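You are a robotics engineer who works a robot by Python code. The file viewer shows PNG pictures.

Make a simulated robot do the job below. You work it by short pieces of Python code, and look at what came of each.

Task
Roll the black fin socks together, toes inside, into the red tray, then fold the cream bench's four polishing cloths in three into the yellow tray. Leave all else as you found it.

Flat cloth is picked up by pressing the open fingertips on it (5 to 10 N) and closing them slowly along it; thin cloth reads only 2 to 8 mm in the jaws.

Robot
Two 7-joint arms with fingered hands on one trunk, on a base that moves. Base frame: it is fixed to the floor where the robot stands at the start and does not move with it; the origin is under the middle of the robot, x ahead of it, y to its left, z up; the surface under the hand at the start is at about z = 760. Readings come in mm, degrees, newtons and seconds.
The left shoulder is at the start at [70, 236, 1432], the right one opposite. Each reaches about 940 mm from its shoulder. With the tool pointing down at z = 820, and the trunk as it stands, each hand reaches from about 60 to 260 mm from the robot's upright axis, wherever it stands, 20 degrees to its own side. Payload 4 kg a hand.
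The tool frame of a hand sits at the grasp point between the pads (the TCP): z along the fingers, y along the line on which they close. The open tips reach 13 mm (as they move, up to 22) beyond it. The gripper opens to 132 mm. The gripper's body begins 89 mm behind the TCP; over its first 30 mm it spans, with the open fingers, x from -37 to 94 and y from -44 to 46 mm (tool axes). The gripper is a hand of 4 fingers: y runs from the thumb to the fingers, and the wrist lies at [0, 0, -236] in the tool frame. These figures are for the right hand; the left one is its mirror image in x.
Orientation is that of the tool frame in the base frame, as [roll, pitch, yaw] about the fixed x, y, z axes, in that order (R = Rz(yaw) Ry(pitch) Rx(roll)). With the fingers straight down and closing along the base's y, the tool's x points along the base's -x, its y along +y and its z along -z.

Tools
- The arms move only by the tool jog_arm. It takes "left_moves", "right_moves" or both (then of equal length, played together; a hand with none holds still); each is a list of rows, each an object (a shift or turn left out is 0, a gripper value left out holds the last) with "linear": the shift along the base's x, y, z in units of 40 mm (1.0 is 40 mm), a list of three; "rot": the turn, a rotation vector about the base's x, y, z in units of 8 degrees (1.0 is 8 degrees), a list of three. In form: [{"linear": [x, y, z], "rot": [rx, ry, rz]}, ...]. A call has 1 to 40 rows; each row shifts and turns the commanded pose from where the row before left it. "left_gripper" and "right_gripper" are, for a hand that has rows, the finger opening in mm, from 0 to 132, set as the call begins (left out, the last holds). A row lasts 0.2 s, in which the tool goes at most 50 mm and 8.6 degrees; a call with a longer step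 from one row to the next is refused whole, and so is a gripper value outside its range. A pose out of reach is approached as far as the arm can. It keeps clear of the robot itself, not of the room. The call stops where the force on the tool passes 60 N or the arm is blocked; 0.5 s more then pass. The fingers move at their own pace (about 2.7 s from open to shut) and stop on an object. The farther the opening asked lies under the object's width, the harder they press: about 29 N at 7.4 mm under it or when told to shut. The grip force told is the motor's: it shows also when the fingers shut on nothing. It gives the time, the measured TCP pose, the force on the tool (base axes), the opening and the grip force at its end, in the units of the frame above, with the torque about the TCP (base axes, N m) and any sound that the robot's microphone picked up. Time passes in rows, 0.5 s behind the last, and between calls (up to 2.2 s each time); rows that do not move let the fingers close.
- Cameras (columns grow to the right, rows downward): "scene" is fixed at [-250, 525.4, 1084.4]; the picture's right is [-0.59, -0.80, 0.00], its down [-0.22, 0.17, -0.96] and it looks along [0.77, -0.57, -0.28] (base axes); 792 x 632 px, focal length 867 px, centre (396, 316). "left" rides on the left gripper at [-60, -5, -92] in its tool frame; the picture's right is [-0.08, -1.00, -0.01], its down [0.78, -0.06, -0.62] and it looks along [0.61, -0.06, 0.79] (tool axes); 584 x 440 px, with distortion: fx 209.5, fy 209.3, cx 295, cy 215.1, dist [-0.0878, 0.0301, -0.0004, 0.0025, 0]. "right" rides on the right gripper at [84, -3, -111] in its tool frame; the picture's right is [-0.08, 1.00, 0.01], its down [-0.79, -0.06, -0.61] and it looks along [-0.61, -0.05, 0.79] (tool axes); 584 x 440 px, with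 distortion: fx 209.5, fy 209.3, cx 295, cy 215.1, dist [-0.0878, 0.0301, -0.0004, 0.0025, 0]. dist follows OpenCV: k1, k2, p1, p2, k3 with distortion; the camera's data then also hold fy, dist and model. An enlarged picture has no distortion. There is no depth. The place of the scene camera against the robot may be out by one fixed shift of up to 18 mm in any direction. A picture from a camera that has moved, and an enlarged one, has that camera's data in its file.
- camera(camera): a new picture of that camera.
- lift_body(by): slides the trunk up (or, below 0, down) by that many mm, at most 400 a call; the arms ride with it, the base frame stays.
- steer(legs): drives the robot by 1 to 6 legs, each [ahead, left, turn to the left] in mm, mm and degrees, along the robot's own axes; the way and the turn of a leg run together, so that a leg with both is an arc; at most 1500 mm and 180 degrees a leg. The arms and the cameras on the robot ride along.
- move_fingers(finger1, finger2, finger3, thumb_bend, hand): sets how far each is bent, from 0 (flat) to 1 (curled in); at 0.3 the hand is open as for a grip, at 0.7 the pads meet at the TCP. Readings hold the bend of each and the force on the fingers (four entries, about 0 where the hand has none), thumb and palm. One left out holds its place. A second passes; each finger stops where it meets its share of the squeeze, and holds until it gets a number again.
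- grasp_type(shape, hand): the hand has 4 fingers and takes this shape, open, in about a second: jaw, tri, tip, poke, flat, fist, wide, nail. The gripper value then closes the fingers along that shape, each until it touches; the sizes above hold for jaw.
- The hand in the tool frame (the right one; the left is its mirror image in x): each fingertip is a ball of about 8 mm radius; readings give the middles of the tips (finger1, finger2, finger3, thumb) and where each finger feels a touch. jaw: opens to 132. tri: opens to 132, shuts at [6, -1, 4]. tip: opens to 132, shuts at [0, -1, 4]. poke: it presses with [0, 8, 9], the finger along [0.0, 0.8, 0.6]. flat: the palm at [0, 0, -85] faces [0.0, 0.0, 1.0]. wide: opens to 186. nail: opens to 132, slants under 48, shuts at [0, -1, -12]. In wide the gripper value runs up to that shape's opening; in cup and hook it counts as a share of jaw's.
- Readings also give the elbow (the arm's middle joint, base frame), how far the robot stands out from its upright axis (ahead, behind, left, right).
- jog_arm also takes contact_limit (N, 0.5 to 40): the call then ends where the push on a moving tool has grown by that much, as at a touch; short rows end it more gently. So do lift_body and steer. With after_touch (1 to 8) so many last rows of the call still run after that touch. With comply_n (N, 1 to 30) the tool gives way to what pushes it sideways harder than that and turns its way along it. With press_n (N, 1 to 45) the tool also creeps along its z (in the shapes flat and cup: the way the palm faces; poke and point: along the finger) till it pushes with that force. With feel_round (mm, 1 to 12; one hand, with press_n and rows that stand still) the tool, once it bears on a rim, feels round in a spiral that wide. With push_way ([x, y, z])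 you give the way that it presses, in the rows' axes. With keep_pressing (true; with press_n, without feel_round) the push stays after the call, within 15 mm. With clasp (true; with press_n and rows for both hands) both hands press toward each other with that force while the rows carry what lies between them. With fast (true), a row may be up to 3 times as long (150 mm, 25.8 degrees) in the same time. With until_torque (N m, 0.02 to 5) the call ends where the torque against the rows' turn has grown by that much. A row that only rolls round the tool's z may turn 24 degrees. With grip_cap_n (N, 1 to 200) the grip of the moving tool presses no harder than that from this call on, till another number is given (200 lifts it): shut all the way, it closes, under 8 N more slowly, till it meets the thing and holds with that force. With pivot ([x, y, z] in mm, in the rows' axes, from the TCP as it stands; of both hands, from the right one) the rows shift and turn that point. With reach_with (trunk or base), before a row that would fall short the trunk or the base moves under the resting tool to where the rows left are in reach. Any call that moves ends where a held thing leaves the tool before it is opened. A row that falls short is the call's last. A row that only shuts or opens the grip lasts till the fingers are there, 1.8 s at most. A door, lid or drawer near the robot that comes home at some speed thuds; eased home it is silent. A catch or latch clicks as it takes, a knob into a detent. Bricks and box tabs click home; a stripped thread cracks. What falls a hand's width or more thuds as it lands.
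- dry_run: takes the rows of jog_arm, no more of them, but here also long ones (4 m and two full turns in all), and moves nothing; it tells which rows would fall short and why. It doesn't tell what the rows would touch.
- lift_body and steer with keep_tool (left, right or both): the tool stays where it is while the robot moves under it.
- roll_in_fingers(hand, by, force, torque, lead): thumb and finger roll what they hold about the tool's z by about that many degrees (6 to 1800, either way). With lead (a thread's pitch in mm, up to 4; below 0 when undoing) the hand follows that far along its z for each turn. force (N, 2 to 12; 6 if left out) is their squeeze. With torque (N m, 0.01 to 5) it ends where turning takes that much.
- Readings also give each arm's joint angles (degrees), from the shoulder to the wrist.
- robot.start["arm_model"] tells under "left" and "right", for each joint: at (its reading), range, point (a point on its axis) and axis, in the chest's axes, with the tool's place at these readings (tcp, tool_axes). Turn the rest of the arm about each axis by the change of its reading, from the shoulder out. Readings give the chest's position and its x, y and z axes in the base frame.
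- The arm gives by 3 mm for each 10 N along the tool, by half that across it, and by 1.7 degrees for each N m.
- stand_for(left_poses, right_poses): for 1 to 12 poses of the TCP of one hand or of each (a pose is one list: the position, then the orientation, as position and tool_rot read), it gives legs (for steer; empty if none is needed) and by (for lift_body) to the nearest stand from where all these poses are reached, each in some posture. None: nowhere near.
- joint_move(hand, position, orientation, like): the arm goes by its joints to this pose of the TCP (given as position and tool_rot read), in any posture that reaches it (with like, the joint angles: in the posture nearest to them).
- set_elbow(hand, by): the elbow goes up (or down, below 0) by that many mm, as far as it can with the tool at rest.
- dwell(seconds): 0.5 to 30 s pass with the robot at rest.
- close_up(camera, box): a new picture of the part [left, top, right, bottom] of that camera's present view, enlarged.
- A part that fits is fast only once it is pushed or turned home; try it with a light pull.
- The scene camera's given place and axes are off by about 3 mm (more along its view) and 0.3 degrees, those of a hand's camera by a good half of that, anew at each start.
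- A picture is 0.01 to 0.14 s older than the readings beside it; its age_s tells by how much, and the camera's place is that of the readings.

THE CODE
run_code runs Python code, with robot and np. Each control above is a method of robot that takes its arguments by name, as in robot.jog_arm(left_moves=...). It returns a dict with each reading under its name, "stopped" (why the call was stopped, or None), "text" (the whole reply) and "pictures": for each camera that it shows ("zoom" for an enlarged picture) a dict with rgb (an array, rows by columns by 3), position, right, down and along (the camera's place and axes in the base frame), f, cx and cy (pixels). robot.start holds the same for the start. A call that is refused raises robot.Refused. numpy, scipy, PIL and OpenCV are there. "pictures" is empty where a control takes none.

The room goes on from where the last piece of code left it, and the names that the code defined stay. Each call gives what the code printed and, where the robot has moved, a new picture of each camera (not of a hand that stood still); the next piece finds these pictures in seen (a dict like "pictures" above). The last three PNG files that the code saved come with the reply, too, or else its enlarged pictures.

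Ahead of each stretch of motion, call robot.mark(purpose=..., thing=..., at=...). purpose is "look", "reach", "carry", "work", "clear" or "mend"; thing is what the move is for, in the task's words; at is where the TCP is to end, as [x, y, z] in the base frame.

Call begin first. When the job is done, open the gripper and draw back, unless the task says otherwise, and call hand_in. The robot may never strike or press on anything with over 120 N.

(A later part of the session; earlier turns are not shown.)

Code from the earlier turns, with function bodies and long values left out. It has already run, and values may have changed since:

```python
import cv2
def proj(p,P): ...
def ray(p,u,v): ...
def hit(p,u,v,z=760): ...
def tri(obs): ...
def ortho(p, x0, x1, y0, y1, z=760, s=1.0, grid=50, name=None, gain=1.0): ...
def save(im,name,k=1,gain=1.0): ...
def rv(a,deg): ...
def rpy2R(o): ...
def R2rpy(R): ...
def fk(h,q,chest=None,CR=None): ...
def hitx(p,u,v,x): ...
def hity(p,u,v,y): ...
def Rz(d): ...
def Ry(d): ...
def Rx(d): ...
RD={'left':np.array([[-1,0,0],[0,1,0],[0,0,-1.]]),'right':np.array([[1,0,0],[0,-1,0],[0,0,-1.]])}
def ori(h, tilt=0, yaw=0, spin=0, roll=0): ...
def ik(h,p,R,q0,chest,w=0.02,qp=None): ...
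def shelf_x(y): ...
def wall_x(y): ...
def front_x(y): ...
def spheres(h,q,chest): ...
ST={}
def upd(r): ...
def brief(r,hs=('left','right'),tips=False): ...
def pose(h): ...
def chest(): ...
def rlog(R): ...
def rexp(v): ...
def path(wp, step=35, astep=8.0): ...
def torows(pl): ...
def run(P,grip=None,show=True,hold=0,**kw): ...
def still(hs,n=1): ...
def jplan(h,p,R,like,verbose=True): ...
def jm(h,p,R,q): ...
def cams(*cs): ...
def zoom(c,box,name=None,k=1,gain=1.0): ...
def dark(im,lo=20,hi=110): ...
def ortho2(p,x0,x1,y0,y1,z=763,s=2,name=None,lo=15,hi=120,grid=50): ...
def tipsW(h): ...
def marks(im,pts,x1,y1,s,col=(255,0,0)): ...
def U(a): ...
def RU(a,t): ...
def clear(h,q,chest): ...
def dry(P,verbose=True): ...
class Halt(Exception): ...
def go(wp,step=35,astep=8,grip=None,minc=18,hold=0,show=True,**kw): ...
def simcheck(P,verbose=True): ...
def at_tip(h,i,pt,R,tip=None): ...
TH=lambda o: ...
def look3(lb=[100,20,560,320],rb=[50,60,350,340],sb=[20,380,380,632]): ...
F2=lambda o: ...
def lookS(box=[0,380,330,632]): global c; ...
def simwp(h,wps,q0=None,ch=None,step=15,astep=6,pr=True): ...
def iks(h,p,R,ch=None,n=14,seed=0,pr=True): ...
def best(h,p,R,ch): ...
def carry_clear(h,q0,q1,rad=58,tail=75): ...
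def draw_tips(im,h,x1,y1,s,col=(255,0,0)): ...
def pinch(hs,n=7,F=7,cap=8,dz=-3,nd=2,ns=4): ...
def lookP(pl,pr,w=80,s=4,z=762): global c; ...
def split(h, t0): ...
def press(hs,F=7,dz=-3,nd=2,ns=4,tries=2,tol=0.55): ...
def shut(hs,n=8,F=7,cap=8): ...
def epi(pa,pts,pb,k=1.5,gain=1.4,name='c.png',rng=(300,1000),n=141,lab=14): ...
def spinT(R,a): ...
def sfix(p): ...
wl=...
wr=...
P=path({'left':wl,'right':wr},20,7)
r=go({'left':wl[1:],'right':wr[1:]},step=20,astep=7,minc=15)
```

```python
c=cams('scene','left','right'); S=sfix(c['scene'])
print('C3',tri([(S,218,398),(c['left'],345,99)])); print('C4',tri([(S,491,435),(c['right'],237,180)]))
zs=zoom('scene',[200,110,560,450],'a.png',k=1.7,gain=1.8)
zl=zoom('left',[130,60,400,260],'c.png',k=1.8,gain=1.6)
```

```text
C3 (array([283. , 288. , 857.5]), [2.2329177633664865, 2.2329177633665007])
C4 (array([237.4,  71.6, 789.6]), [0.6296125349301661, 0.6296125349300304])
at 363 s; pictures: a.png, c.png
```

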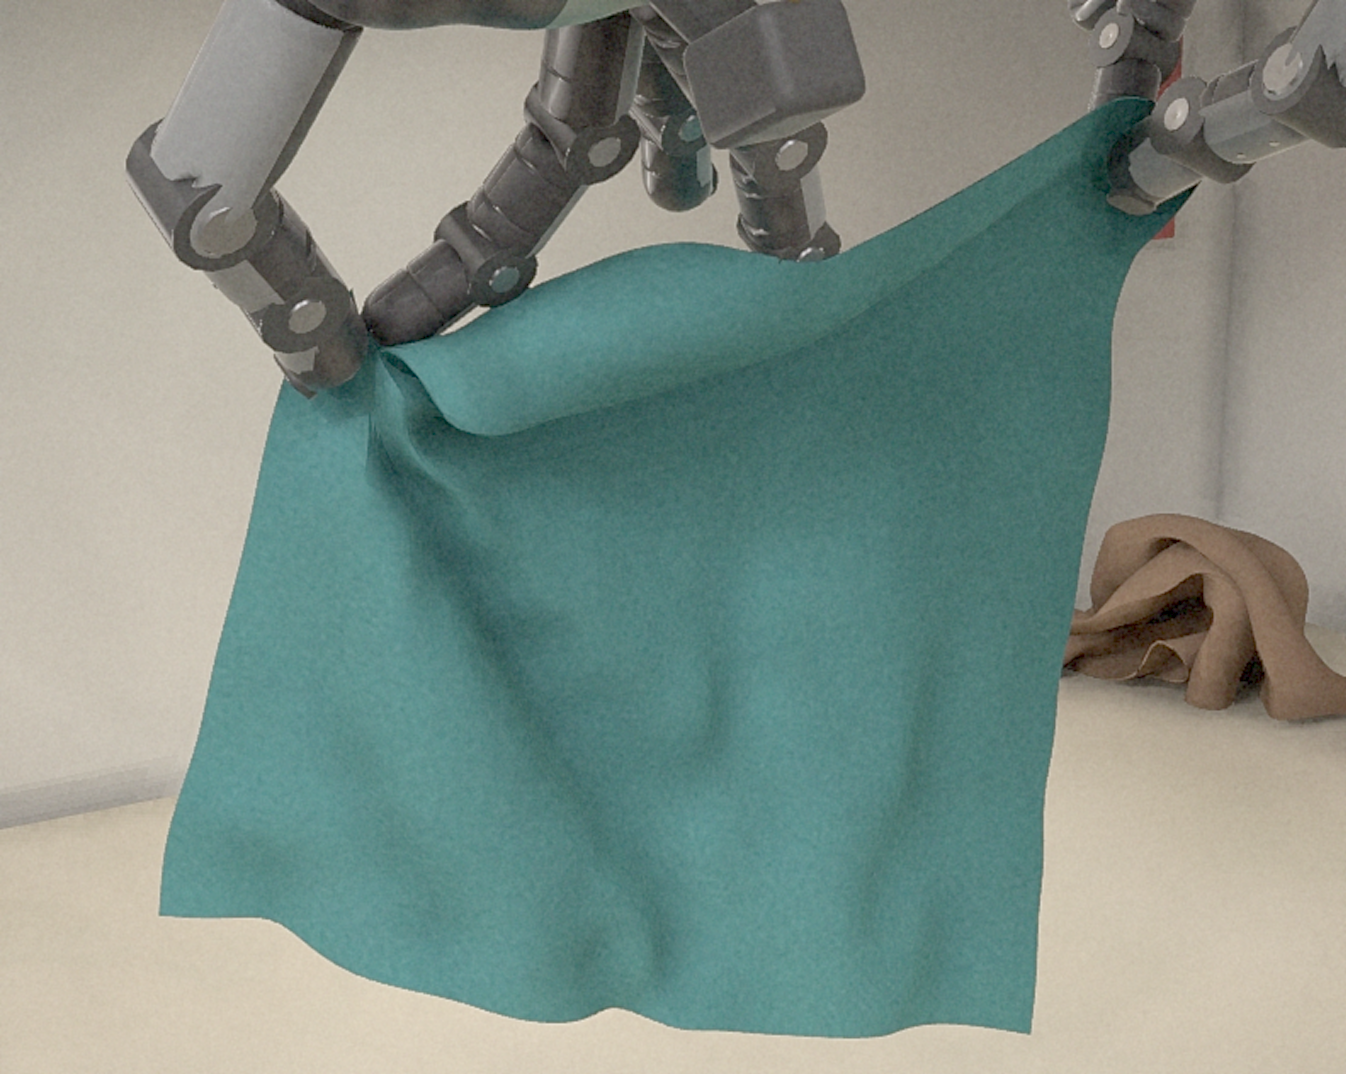

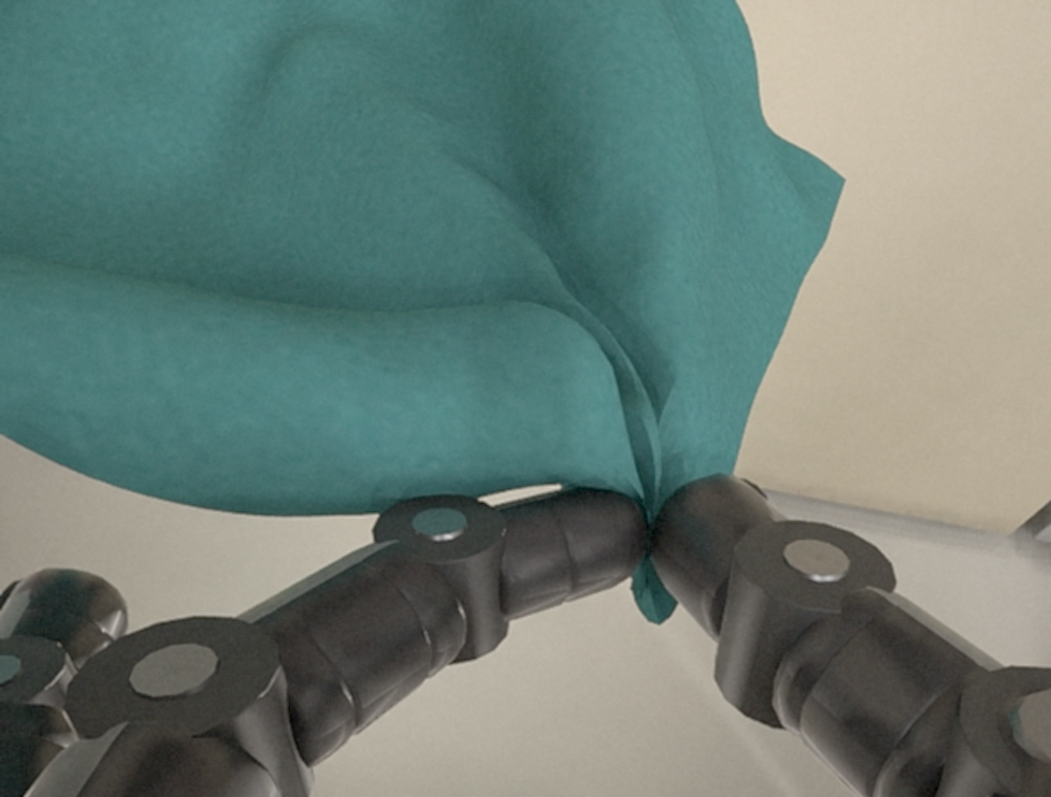

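```python
import inspect
print(pose('left'),pose('right'))
cams('scene','left','right')
```

```text
(array([236.2, 248.4, 988. ]), array([[ 0.8, -0.1,  0.5],
       [ 0. , -1. , -0.1],
       [ 0.5,  0.1, -0.8]])) (array([ 231.6,   48.8, 1018.3]), array([[ 0.1,  0.8,  0.6],
       [ 0.9, -0.3,  0.3],
       [ 0.4,  0.5, -0.8]]))
at 363 s; pictures: none, as the robot has not moved
```

```python
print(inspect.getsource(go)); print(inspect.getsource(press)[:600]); print(RD)
c=cams('scene','left','right')
save(c['scene']['rgb'],'a.png',k=1.5,gain=1.2); save(np.hstack([c['left']['rgb'],c['right']['rgb']]),'b.png',k=1.4,gain=1.2)
print(pose('left')[1].round(3).tolist()); print(pose('right')[1].round(3).tolist())
```

```text
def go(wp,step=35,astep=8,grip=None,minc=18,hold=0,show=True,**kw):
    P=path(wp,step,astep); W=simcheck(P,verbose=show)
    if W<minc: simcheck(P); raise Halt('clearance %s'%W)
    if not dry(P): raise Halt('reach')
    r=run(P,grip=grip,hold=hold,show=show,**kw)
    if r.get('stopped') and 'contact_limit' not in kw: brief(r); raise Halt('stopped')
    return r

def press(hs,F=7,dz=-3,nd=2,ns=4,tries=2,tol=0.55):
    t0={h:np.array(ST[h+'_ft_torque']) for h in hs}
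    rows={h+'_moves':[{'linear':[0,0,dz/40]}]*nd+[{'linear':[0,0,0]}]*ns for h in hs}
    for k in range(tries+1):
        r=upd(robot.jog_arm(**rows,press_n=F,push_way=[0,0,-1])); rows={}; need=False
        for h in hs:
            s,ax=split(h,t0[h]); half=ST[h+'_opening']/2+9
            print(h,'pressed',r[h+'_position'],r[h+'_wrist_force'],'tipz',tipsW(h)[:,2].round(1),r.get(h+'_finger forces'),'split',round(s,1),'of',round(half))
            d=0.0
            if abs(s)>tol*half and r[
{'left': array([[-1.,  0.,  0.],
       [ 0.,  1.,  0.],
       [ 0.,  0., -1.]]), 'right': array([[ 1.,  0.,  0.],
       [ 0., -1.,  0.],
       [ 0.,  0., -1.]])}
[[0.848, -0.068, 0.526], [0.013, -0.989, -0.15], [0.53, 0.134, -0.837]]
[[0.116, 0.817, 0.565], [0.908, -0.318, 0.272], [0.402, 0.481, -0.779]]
at 363 s; pictures: a.png, b.png
```

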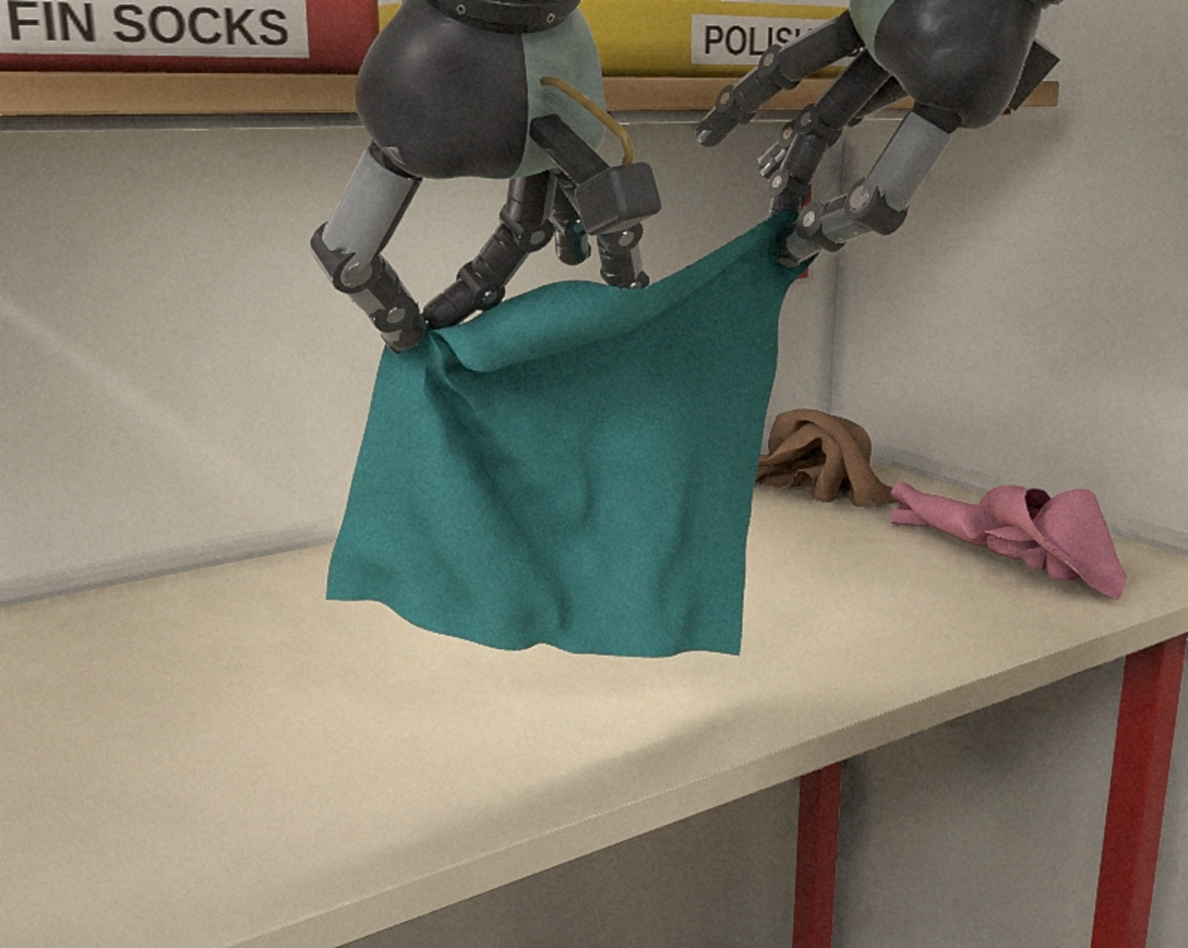

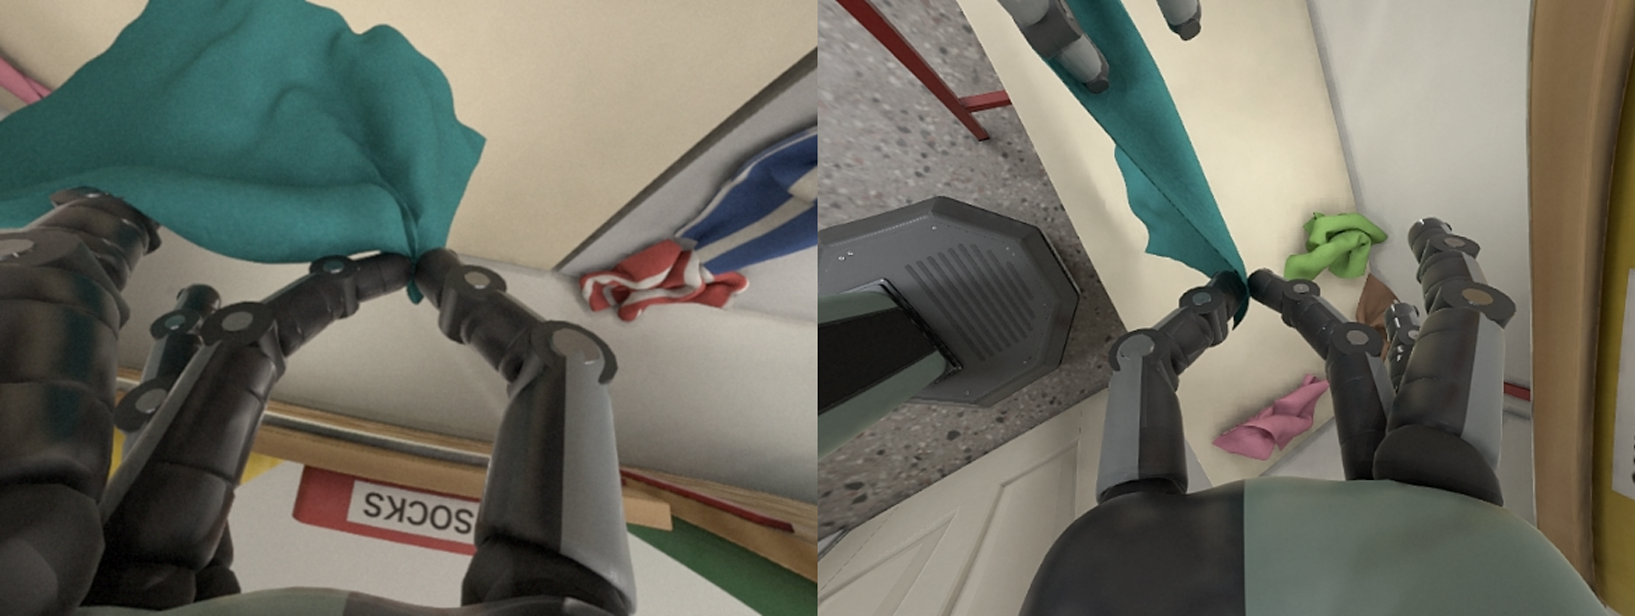

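```python
import time
for h in ('left','right'): print(h,ST[h+'_fingertips'],ST[h+'_bend'])
RL=spinT(ori('left',28,-10),96); RR=spinT(ori('right',32,20),-62)
print(RL.round(2).tolist()); print(RR.round(2).tolist())
simwp('left',[((205,256,925),RL),((310,256,830),RL),((190,256,790),RL)])
simwp('right',[((205,47,1010),RR),((310,47,915),RR),((180,47,850),RR),((285,47,790),RR)])
```

```text
left [[-23.4, 77.9, 4.8], [0.7, -3.9, 2.4], [23.1, 77.8, 3.0], [-0.1, -21.8, 3.2]] [0.27, 0.75, 0.26, 0.62]
right [[22.4, 77.8, 3.3], [0.0, 6.7, 7.6], [-23.2, 78.7, 3.2], [0.2, -10.2, 4.5]] [0.26, 0.7, 0.26, 0.7]
[[0.26, 0.85, 0.46], [0.96, -0.26, -0.08], [0.05, 0.47, -0.88]]
[[0.07, 0.86, 0.5], [0.97, -0.19, 0.18], [0.25, 0.47, -0.85]]
[205. 256. 925.] q [-21.  24. -33. 124.  20. -68.   6.] err 0.0 (2, 'fore-scenecam') aa 110 elbow [-194.  483. 1143.]
[310. 256. 830.] q [ -9.  11. -22.  96.   1. -56.   8.] err 0.0 (5, 'fore-scenecam') aa 118 elbow [-126.  410. 1110.]
[190. 256. 790.] q [-23.  16. -29. 101.  13. -46.   6.] err 0.0 (17, 'fore-scenecam') aa 139 elbow [-209.  439. 1133.]
[ 205.   47. 1010.] q [ -2.  36. -53. 135.  11. -78.  60.] err 0.1 (-31, 'fore-rwall') aa 94 elbow [ -94. -301. 1159.]
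[310.  47. 915.] q [ -5.  17. -31. 108.  -7. -64.  53.] err 0.0 (-16, 'fore-rwall') aa 89 elbow [-101. -203. 1116.]
[180.  47. 850.] q [-15.  28. -50. 111.  21. -52.  44.] err 0.0 (14, 'fore-rwall') aa 107 elbow [-163. -256. 1141.]
[285.  47. 790.] q [ -3.  19. -42.  89.   3. -45.  52.] err 0.0 (19, 'fore-rwall') aa 131 elbow [ -96. -206. 1117.]
at 363 s; pictures: none, as the robot has not moved
```

```python
for yl,tl in ((-20,28),(-28,28),(-20,20),(-5,20)):
    print('left',yl,tl); RL=spinT(ori('left',tl,yl),96+yl+10)
    simwp('left',[((215,245,925),RL),((310,245,830),RL),((190,245,790),RL)])
for yr,tr in ((30,38),(38,35),(30,30)):
    print('right',yr,tr); RR=spinT(ori('right',tr,yr),-50)
    simwp('right',[((215,36,1010),RR),((310,36,915),RR),((180,36,850),RR),((285,36,790),RR)])
print(spinT(ori('right',38,30),-50).round(2).tolist())
```

```text
left -20 28
[215. 245. 925.] q [-27.  10. -17. 123.  -3. -67.   7.] err 0.0 (5, 'fore-scenecam') aa 109 elbow [-228.  406. 1133.]
[310. 245. 830.] q [-11.   4. -13.  95.  -8. -56.   6.] err 0.0 (47, 'fore-scenecam') aa 124 elbow [-135.  375. 1107.]
[190. 245. 790.] q [-27.   9. -18. 101.   1. -45.   3.] err 0.0 (46, 'fore-scenecam') aa 146 elbow [-228.  399. 1132.]
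left -28 28
[215. 245. 925.] q [-28.  -4.  -3. 123. -23. -68.   7.] err 0.0 (8, 'fore-scenecam') aa 109 elbow [-236.  331. 1133.]
[310. 245. 830.] q [-11.  -1.  -4.  95. -17. -57.   4.] err 0.0 (106, 'fore-scenecam') aa 132 elbow [-135.  345. 1107.]
[190. 245. 790.] q [-28.   2.  -8. 101. -11. -46.   1.] err 0.0 (82, 'fore-scenecam') aa 159 elbow [-235.  361. 1132.]
left -20 20
[215. 245. 925.] q [-22.   6. -17. 122.   1. -79.   1.] err 0.0 (17, 'fore-scenecam') aa 105 elbow [-202.  384. 1121.]
[310. 245. 830.] q [ -7.  -0. -11.  94.  -4. -67.  -2.] err 0.0 (72, 'fore-scenecam') aa 108 elbow [-114.  347. 1105.]
[190. 245. 790.] q [-24.   5. -17. 101.   2. -57.  -2.] err 0.0 (70, 'fore-scenecam') aa 135 elbow [-212.  375. 1124.]
left -5 20
[215. 245. 925.] q [-13.  22. -36. 121.  17. -81.   8.] err 0.0 (33, 'fore-scenecam') aa 91 elbow [-151.  466. 1127.]
[310. 245. 830.] q [ -5.   7. -23.  93.   6. -67.   3.] err 0.0 (39, 'fore-scenecam') aa 88 elbow [-101.  384. 1106.]
[190. 245. 790.] q [-19.  14. -32. 100.  16. -59.   4.] err 0.0 (36, 'fore-scenecam') aa 117 elbow [-184.  425. 1122.]
right 30 38
[ 215.   36. 1010.] q [-24.  19. -18. 135. -25. -65.  64.] err 0.1 (48, 'fore-rwall') aa 116 elbow [-209. -220. 1139.]
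[310.  36. 915.] q [-10.  16. -20. 109. -22. -53.  59.] err 0.0 (53, 'fore-rwall') aa 119 elbow [-132. -199. 1117.]
[180.  36. 850.] q [-28.  21. -29. 111.   1. -39.  45.] err 0.0 (44, 'fore-rwall') aa 131 elbow [-231. -226. 1150.]
[285.  36. 790.] q [-11.  15. -26.  88.  -9. -34.  49.] err 0.0 (47, 'fore-rwall') aa 155 elbow [-135. -190. 1115.]
right 38 35
[ 215.   36. 1010.] q [-16.  10.  -5. 132. -72. -65.  90.] err 0.1 (86, 'fore-rwall') aa 115 elbow [-167. -173. 1116.]
[310.  36. 915.] q [ -7.  13. -13. 106. -40. -55.  61.] err 0.0 (81, 'palm-shelf') aa 123 elbow [-114. -185. 1112.]
[180.  36. 850.] q [-27.  19. -22. 111. -14. -43.  45.] err 0.0 (51, 'fore-rwall') aa 134 elbow [-225. -219. 1145.]
[285.  36. 790.] q [ -9.  13. -21.  87. -20. -37.  46.] err 0.0 (54, 'fore-rwall') aa 158 elbow [-124. -185. 1113.]
right 30 30
[ 215.   36. 1010.] q [-27.  -4. -11. 134. -18. -80.  35.] err 0.1 (120, 'fore-rwall') aa 112 elbow [-228.  -87. 1130.]
[310.  36. 915.] q [-12.  -4.  -7. 108. -17. -68.  33.] err 0.0 (77, 'palm-shelf') aa 112 elbow [-144.  -85. 1109.]
[180.  36. 850.] q [-31.   4. -16. 112.  -4. -52.  29.] err 0.0 (91, 'palm-shelf') aa 124 elbow [-255. -131. 1141.]
[285.  36. 790.] q [-13.  -0. -12.  89. -10. -47.  30.] err 0.0 (79, 'palm-bench') aa 143 elbow [-147. -109. 1108.]
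[[0.06, 0.84, 0.53], [0.92, -0.25, 0.31], [0.4, 0.47, -0.79]]
at 363 s; pictures: none, as the robot has not moved
```

```python
RL=spinT(ori('left',22,-8),100); RR=spinT(ori('right',38,28),-54)
robot.mark(purpose='work',thing='teal polishing cloth',at=[225,246,922])
r=go({'left':[((225,246,922),RL)],'right':[((225,38,1005),RR)]},step=20,astep=8,minc=15)
print(r['left_elbow'],r['right_elbow'])
zs=zoom('scene',[150,100,600,520],'z.png',gain=1.3)
```

```text
left rows 10 end q [-15.  19. -32. 120.  13. -78.   6.] maxerr 0.0 min clear (28, 'fore-scenecam', 9)
right rows 10 end q [-22.  20. -22. 133. -16. -65.  56.] maxerr 0.0 min clear (41, 'fore-rwall', 1)
left p [225.1, 246.4, 921.7] o [158.7, -4.1, 72.6] F [0.2, -0.6, 0.6] open 8.9 g 8.0 q [-14.7, 19.6, -32.6, 120.5, 15.7, -78.1, 4.1] ff [0.0, 0.1, 0.0, 0.0, 0.1, 0.0]
right p [224.7, 37.3, 1005.2] o [148.0, -21.3, 88.2] F [-0.3, 0.2, 0.1] open 0.0 g 7.9 q [-22.2, 20.2, -21.6, 133.1, -18.0, -65.4, 58.1] ff [0.0, 0.0, 0.0, 0.0, 0.0, 0.0]
t 365.4 chest [-169.2, 119.6, 1453.4] base [-168.6, 118.2, -0.2]
[-159.9, 455.9, 1125.1] [-199.2, -224.9, 1136.9]
at 366 s; pictures: scene, right, left, z.png
```

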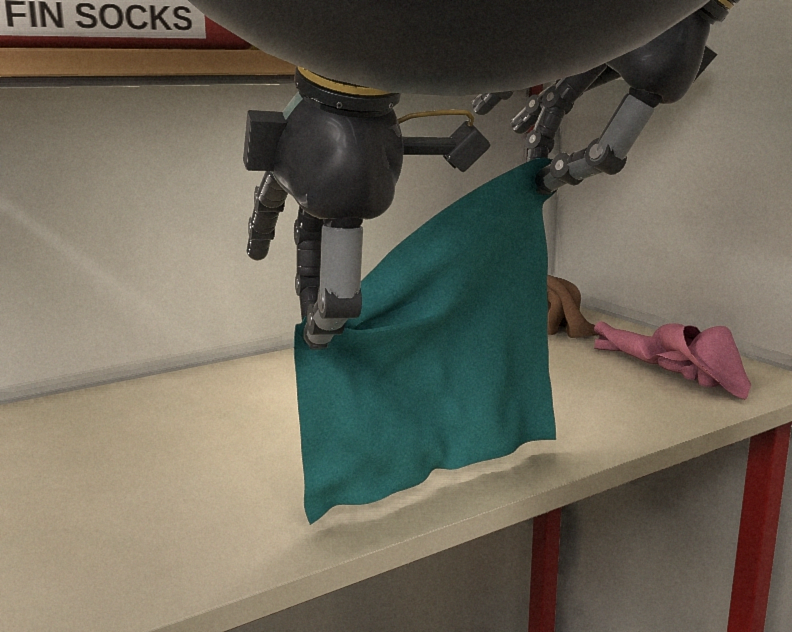

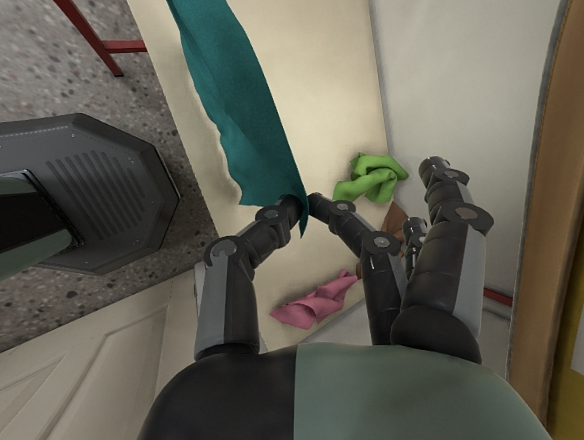

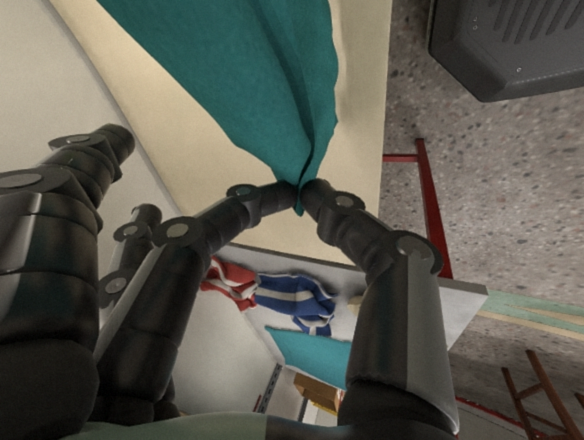

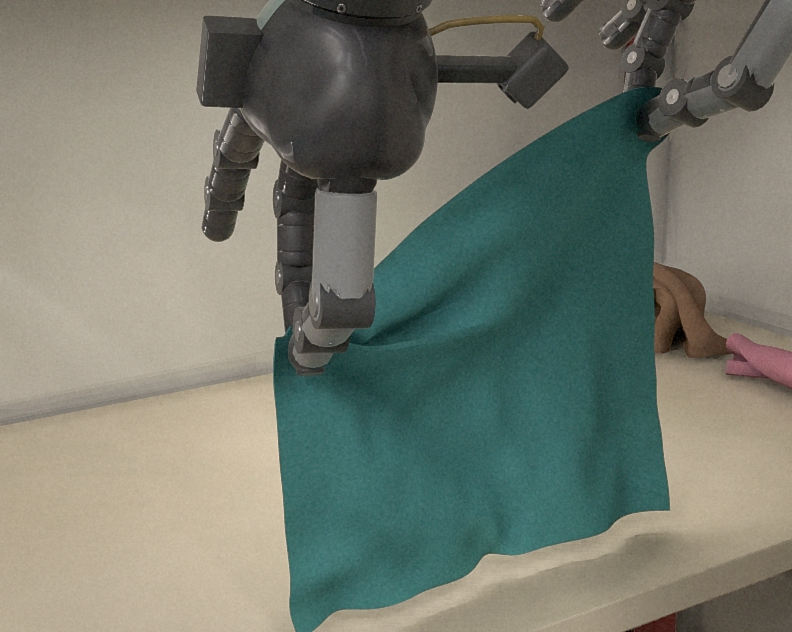

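```python
S=sfix(seen['scene'])
print('C4',tri([(S,555,439),(seen['right'],240,205)]))
for z in (765,775,785): print(z,hit(S,310,524,z),hit(S,436,469,z))
from scipy.optimize import minimize
def elast(pathH,Lb=15,L=228,N=30,mu=0.6,clampdeg=None,th=3.0,rec=None,a0=None,step=3.0):
    ds=L/N; B=Lb**3
    a=np.full(N,-np.pi/2) if a0 is None else a0.copy()
    def pts(a,H): return np.vstack([H,H+ds*np.cumsum(np.stack([np.cos(a),np.sin(a)],1),0)])
    H=np.array(pathH[0],float); Pp=pts(a,H); out=[]; kc=60.
    I,J=np.meshgrid(np.arange(N+1),np.arange(N),indexing='ij'); far=(np.abs(I-J-0.5)>2.6)
    def pairs(P,d0):
        A=P[:-1][None]; D=(P[1:]-P[:-1])[None]; t=np.clip(((P[:,None]-A)*D).sum(-1)/ds**2,0,1); V=P[:,None]-(A+t[...,None]*D); d=np.linalg.norm(V,axis=-1)
        i,j=np.nonzero(far&(d<d0)); return i,j,t[i,j],V[i,j]/d[i,j][:,None],d[i,j]
    for Ht in pathH[1:]:
        H0=H.copy(); Ht=np.array(Ht,float); n=int(np.ceil(np.linalg.norm(Ht-H0)/step))
        for k in range(1,n+1):
            H=H0+(Ht-H0)*k/n
            lam=kc*np.maximum(0,th/2-Pp[:,1]); i,j,t,nr,d=pairs(Pp,th+5); ls=kc*np.maximum(0,th-d); tg=np.stack([-nr[:,1],nr[:,0]],1)
            rel0=Pp[i]-(Pp[j]*(1-t[:,None])+Pp[j+1]*t[:,None])
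            def E(a):
                P=pts(a,H); G=np.zeros_like(P); e=ds*P[:,1].sum(); G[:,1]+=ds
                pen=np.maximum(0,th/2-P[:,1]); e+=kc/2*(pen**2).sum(); G[:,1]-=kc*pen
                u=P[:,0]-Pp[:,0]; s=np.sqrt(u*u+0.01); e+=mu*(lam*s).sum(); G[:,0]+=mu*lam*u/s
                if len(i):
                    rel=P[i]-(P[j]*(1-t[:,None])+P[j+1]*t[:,None]); pn=np.maximum(0,th-(rel*nr).sum(1)); u=((rel-rel0)*tg).sum(1); s=np.sqrt(u*u+0.01)
                    e+=kc/2*(pn**2).sum()+mu*(ls*s).sum(); g=-kc*pn[:,None]*nr+(mu*ls*u/s)[:,None]*tg
                    np.add.at(G,i,g); np.add.at(G,j,-g*(1-t[:,None])); np.add.at(G,j+1,-g*t[:,None])
                dP=P-Pp; e+=0.01*(dP**2).sum(); G+=0.02*dP
                Sg=np.cumsum(G[::-1],0)[::-1][1:]; ga=ds*(-np.sin(a)*Sg[:,0]+np.cos(a)*Sg[:,1])
                da=np.diff(a); e+=B/ds/2*(da**2).sum(); ga[1:]+=B/ds*da; ga[:-1]-=B/ds*da
                if clampdeg is not None:
                    c=a[0]-np.radians(clampdeg); kk=0.25*B/ds; e+=kk/2*c*c; ga[0]+=kk*c
                return e,ga
            a=minimize(E,a,jac=True,method='L-BFGS-B',options={'maxiter':300,'maxcor':30}).x; Pp=pts(a,H)
        out.append(Pp.copy())
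    return out
def drawE(outs,name,s=2.2):
    ims=[]
    for lab,o in outs:
        im=np.full((int(245*s),int(210*s),3),255,np.uint8); f=lambda P:np.stack([(P[:,0]+65)*s,(240-P[:,1])*s],1).astype(np.int32)
        for x in (0,79): cv2.line(im,(int((x+65)*s),0),(int((x+65)*s),im.shape[0]),(200,200,200),1)
        for k,P in enumerate(o): cv2.polylines(im,[f(P)],False,(0,0,0) if k==len(o)-1 else (90+30*k%160,160,255-30*k%200),2 if k==len(o)-1 else 1,cv2.LINE_AA)
        cv2.putText(im,str(lab),(5,15),0,0.5,(255,0,0),1); ims.append(im)
    save(np.hstack(ims),name)
t0=time.time()
pz=[(0,232),(12,222),(60,185),(100,135),(60,135),(0,105),(-25,70),(10,72),(50,50),(70,18)]
drawE([(Lb,elast(pz,Lb,clampdeg=-90)) for Lb in (11,16,22)],'e.png'); print(time.time()-t0)
```

```text
C4 (array([221. ,  10.9, 775.6]), [0.20327394847046107, 0.20327394847048458])
765 [238.9 244.6 765. ] [253.9 115.5 765. ]
775 [223.6 253.5 775. ] [238.1 128.4 775. ]
785 [208.3 262.4 785. ] [222.3 141.4 785. ]
3.7694828510284424
at 366 s; pictures: e.png
```

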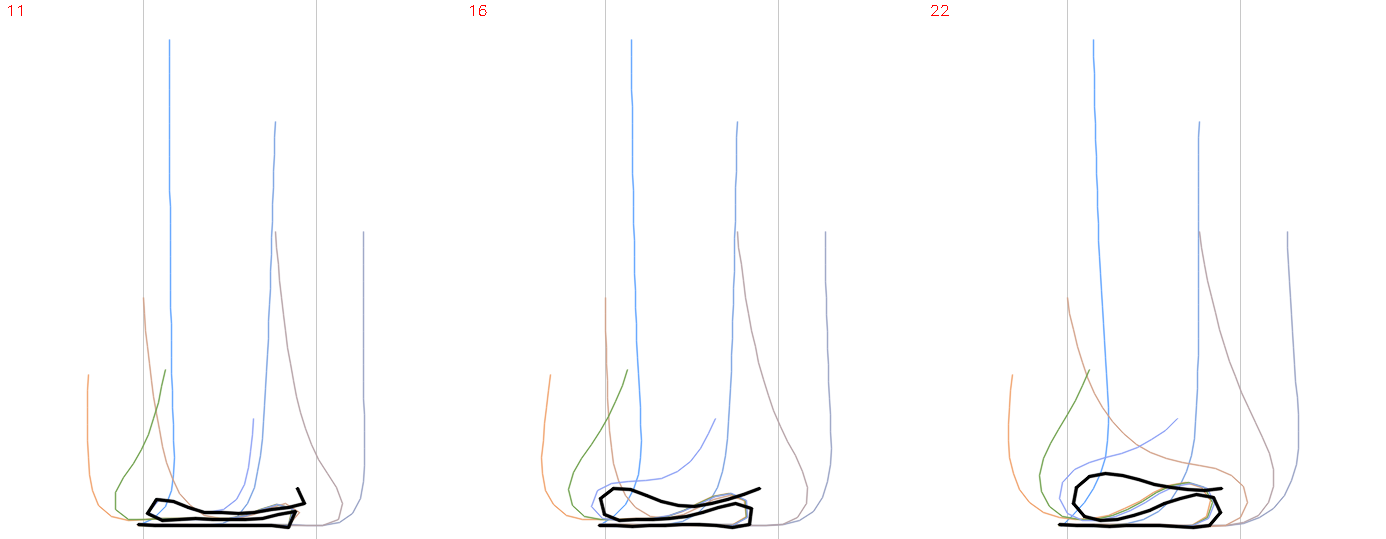

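```python
A=222
robot.mark(purpose='work',thing='teal polishing cloth',at=[A+100,38,895])
ph=[(12,222),(60,185),(98,138)]
r=go({'left':[((A+x,246,760+z-83),None) for x,z in ph],'right':[((A+x,38,760+z),None) for x,z in ph]},step=16,minc=15)
zs=zoom('scene',[150,250,600,580],'z.png',gain=1.3)
```

```text
left rows 10 end q [ -4.   6. -22.  90.   4. -63.   1.] maxerr 0.0 min clear (35, 'fore-scenecam', 1)
right rows 10 end q [ -9.  16. -23. 105. -17. -51.  54.] maxerr 0.0 min clear (43, 'fore-rwall', 2)
left p [320.3, 246.0, 814.9] o [158.3, -3.9, 72.5] F [-0.1, -0.9, 0.4] open 8.9 g 8.5 q [-4.8, 6.0, -21.2, 90.2, 3.5, -62.1, 0.7] ff [0.1, 0.0, 0.1, 0.0, 0.0, 0.1]
right p [319.9, 37.4, 897.5] o [147.6, -21.1, 88.2] F [-0.3, 0.1, 0.1] open 0.0 g 7.9 q [-8.9, 15.6, -23.0, 105.2, -15.5, -50.9, 52.8] ff [0.0, 0.1, 0.0, 0.0, 0.0, 0.0]
t 369.5 chest [-168.4, 119.2, 1453.4] base [-168.6, 118.2, -0.2]
at 370 s; pictures: scene, right, left, z.png
```

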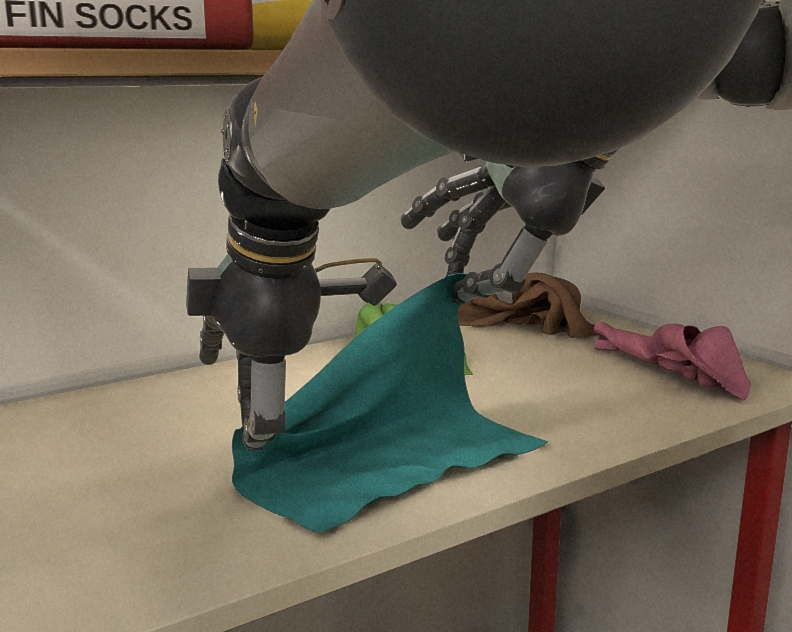

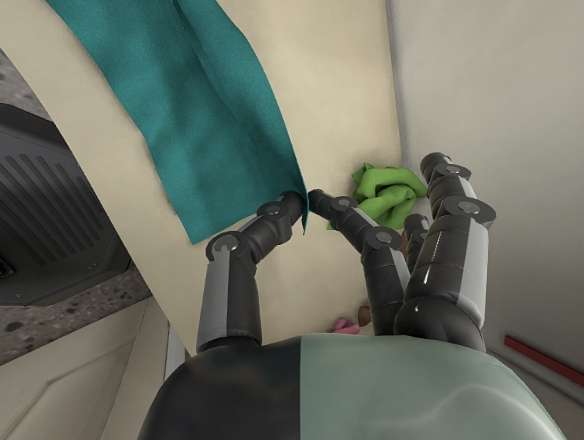

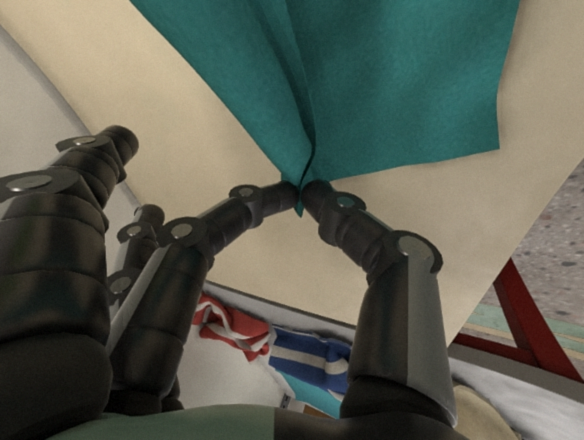

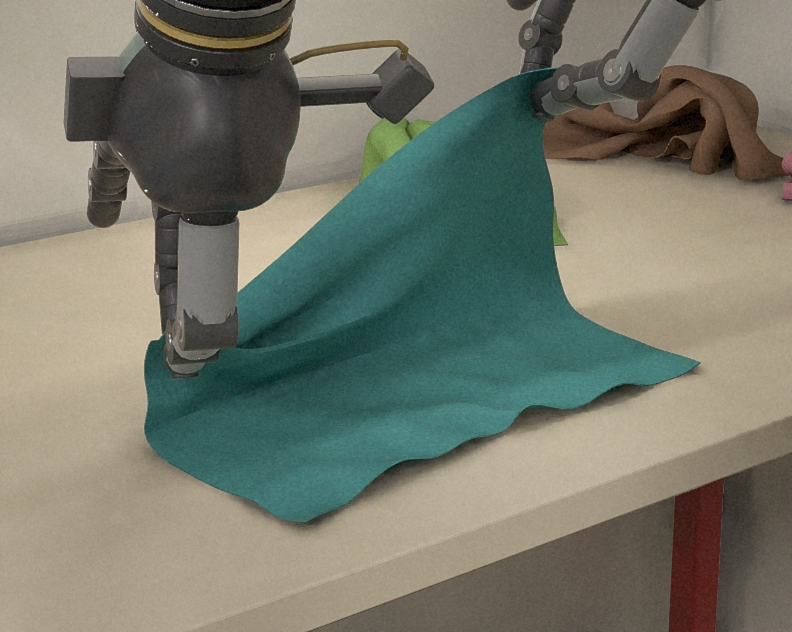

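```python
S=sfix(seen['scene'])
print('C4',tri([(S,547,442),(seen['right'],192,244)]),hit(S,547,442,762))
print('C3',tri([(S,322,533),(seen['left'],499,149)]),hit(S,322,533,762))
z1=zoom('left',[120,40,420,266],'z1.png',gain=1.5); z2=zoom('right',[100,0,340,181],'z2.png',gain=1.5)
save(np.hstack([ortho(seen['left'],180,420,-20,300,z=762,s=2,gain=1.3),ortho(seen['right'],180,420,-20,300,z=762,s=2,gain=1.3)]),'o.png')
```

```text
C4 (array([232.2,   9.8, 768.3]), [0.6183779319341767, 0.618377931934371]) [241.7  -1.4 762. ]
C3 (array([215.2, 246.2, 769.1]), [2.4658290249933774, 2.4658290249933095]) [227.5 241.6 762. ]
at 373 s; pictures: z1.png, z2.png, o.png
```

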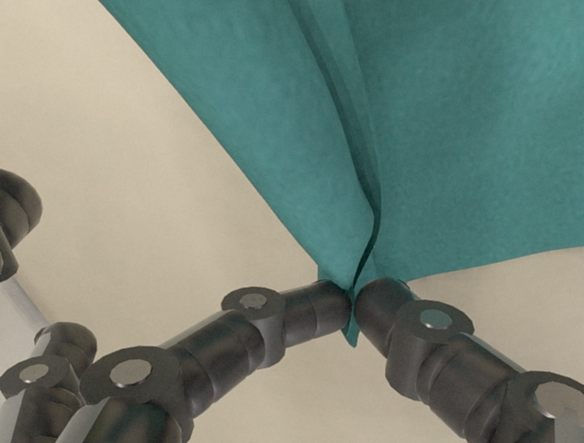

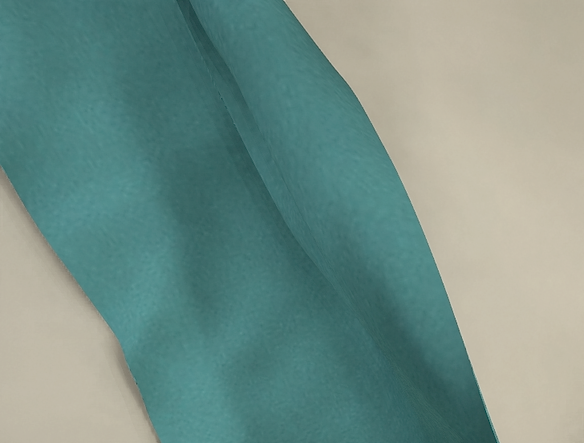

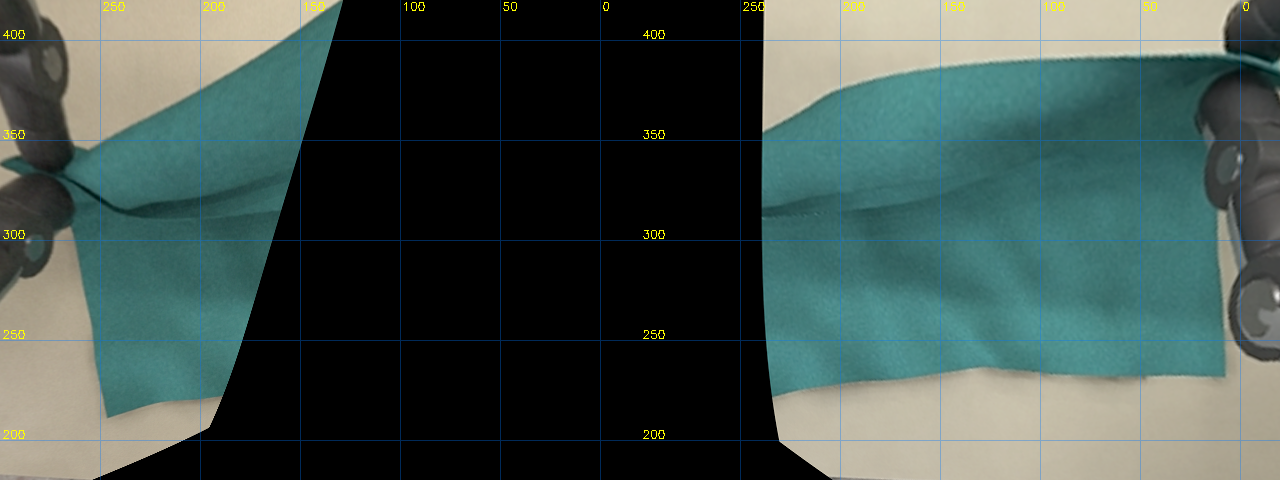

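```python
pz=[(0,232),(12,222),(60,185),(92,138),(60,133),(0,105),(-25,70),(10,72),(50,50),(70,18)]
o=elast(pz,15,clampdeg=-90)
for P in o: print(P[0].round(),P[11].round(),'xmax',P[:,0].max().round())
RL2=spinT(ori('left',30,-8),100)
robot.mark(purpose='work',thing='teal polishing cloth',at=[205,38,830])
r=go({'left':[((300,246,812),None),((255,246,797),None),((234,246,788),RL2)],'right':[((290,38,893),None),((230,37,865),None),((205,36,830),None)]},step=14,minc=12)
zs=zoom('scene',[150,250,600,580],'z.png',gain=1.3)
```

```text
[ 12. 222.] [ 13. 138.] xmax 16.0
[ 60. 185.] [ 58. 101.] xmax 60.0
[ 92. 138.] [96. 55.] xmax 98.0
[ 60. 133.] [77. 51.] xmax 93.0
[  0. 105.] [ 7. 22.] xmax 65.0
[-25.  70.] [-1.  4.] xmax 65.0
[10. 72.] [-1.  4.] xmax 65.0
[50. 50.] [-0.  4.] xmax 66.0
[70. 18.] [0. 5.] xmax 70.0
left rows 12 end q [-18.  12. -28.  96.  14. -45.   1.] maxerr 0.0 min clear (45, 'fore-scenecam', 12)
right rows 12 end q [-23.  20. -31. 105.   2. -38.  43.] maxerr 0.0 min clear (48, 'fore-rwall', 8)
left p [233.4, 246.9, 788.3] o [150.5, -5.1, 73.2] F [0.2, -0.5, 0.4] open 8.9 g 8.0 q [-18.3, 12.6, -28.6, 96.2, 13.9, -45.6, 0.9] ff [0.0, 0.0, 0.0, 0.0, 0.1, 0.0]
right p [204.5, 35.8, 830.5] o [147.6, -21.1, 88.3] F [-0.4, -0.2, -0.1] open 0.0 g 7.7 q [-22.7, 20.7, -31.2, 105.3, 2.3, -37.6, 44.0] ff [0.0, 0.0, 0.0, 0.1, 0.1, 0.0]
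t 376.3 chest [-170.0, 119.2, 1453.3] base [-168.6, 118.2, -0.2]
at 376 s; pictures: scene, right, left, z.png
```

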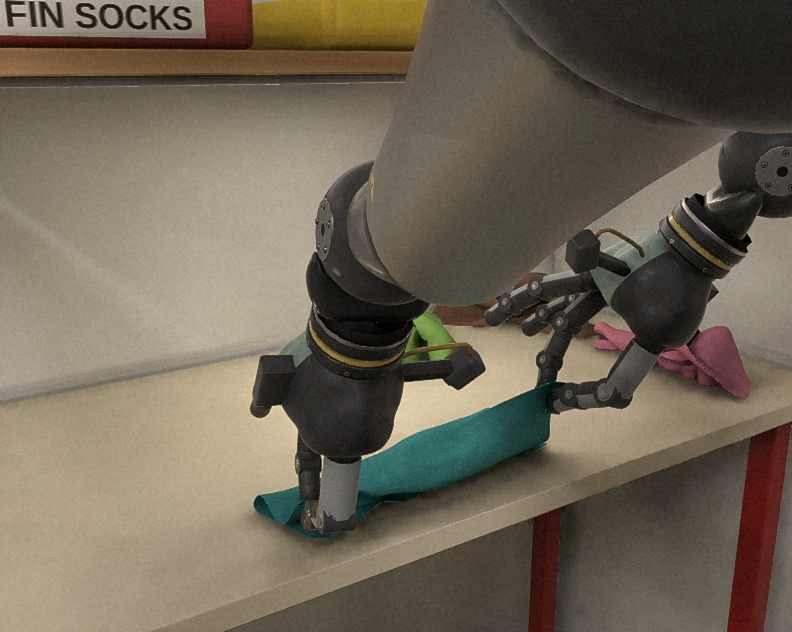

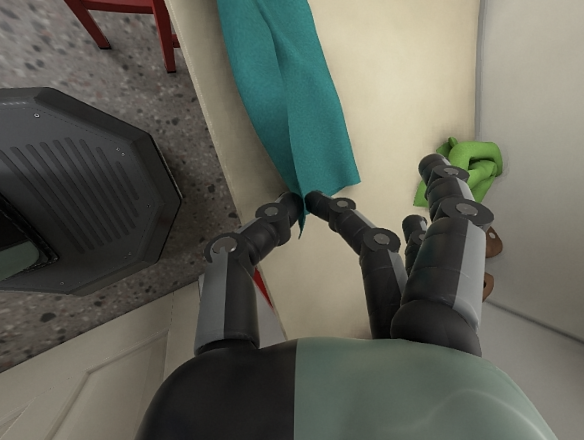

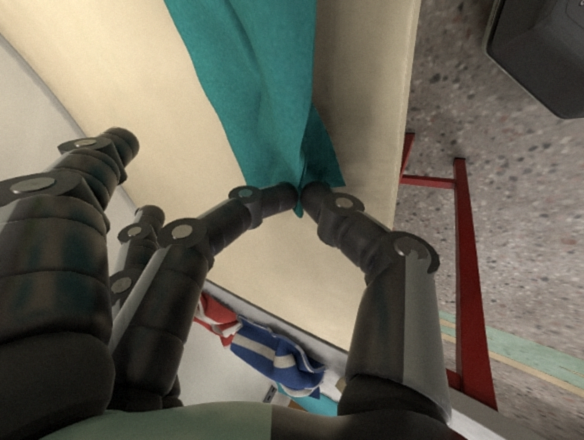

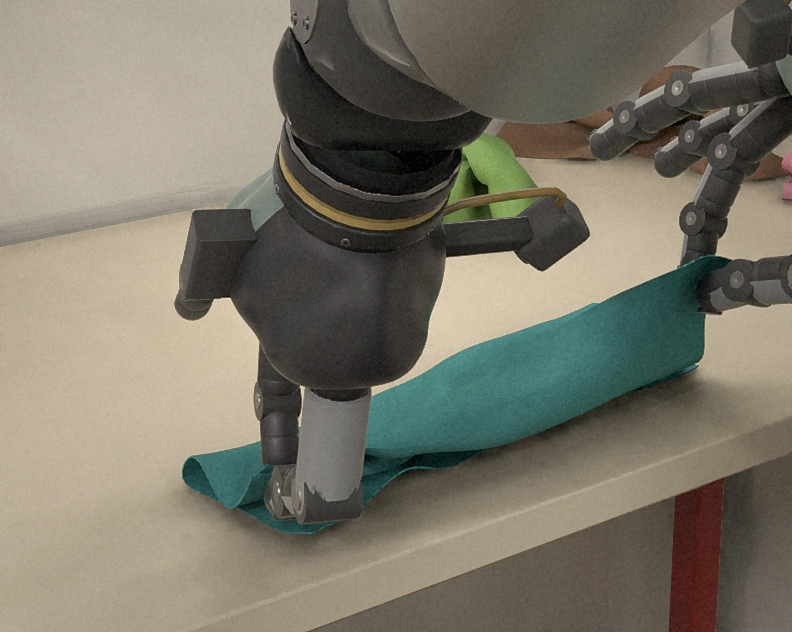

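```python
save(np.hstack([ortho(seen['left'],180,380,-20,300,z=772,s=2,gain=1.4),ortho(seen['right'],180,380,-20,300,z=772,s=2,gain=1.4)]),'o.png')
z1=zoom('scene',[235,440,405,565],'z1.png',gain=1.6); z2=zoom('left',[150,20,400,240],'z2.png',gain=1.6)
S=sfix(seen['scene']); print(tri([(S,254,503),(seen['left'],246,186)]), hit(S,254,503,775))
```

```text
(array([292.6, 259.7, 759.3]), [4.186283442052103, 4.186283442052056]) [274.1 270.8 775. ]
at 379 s; pictures: o.png, z1.png, z2.png
```

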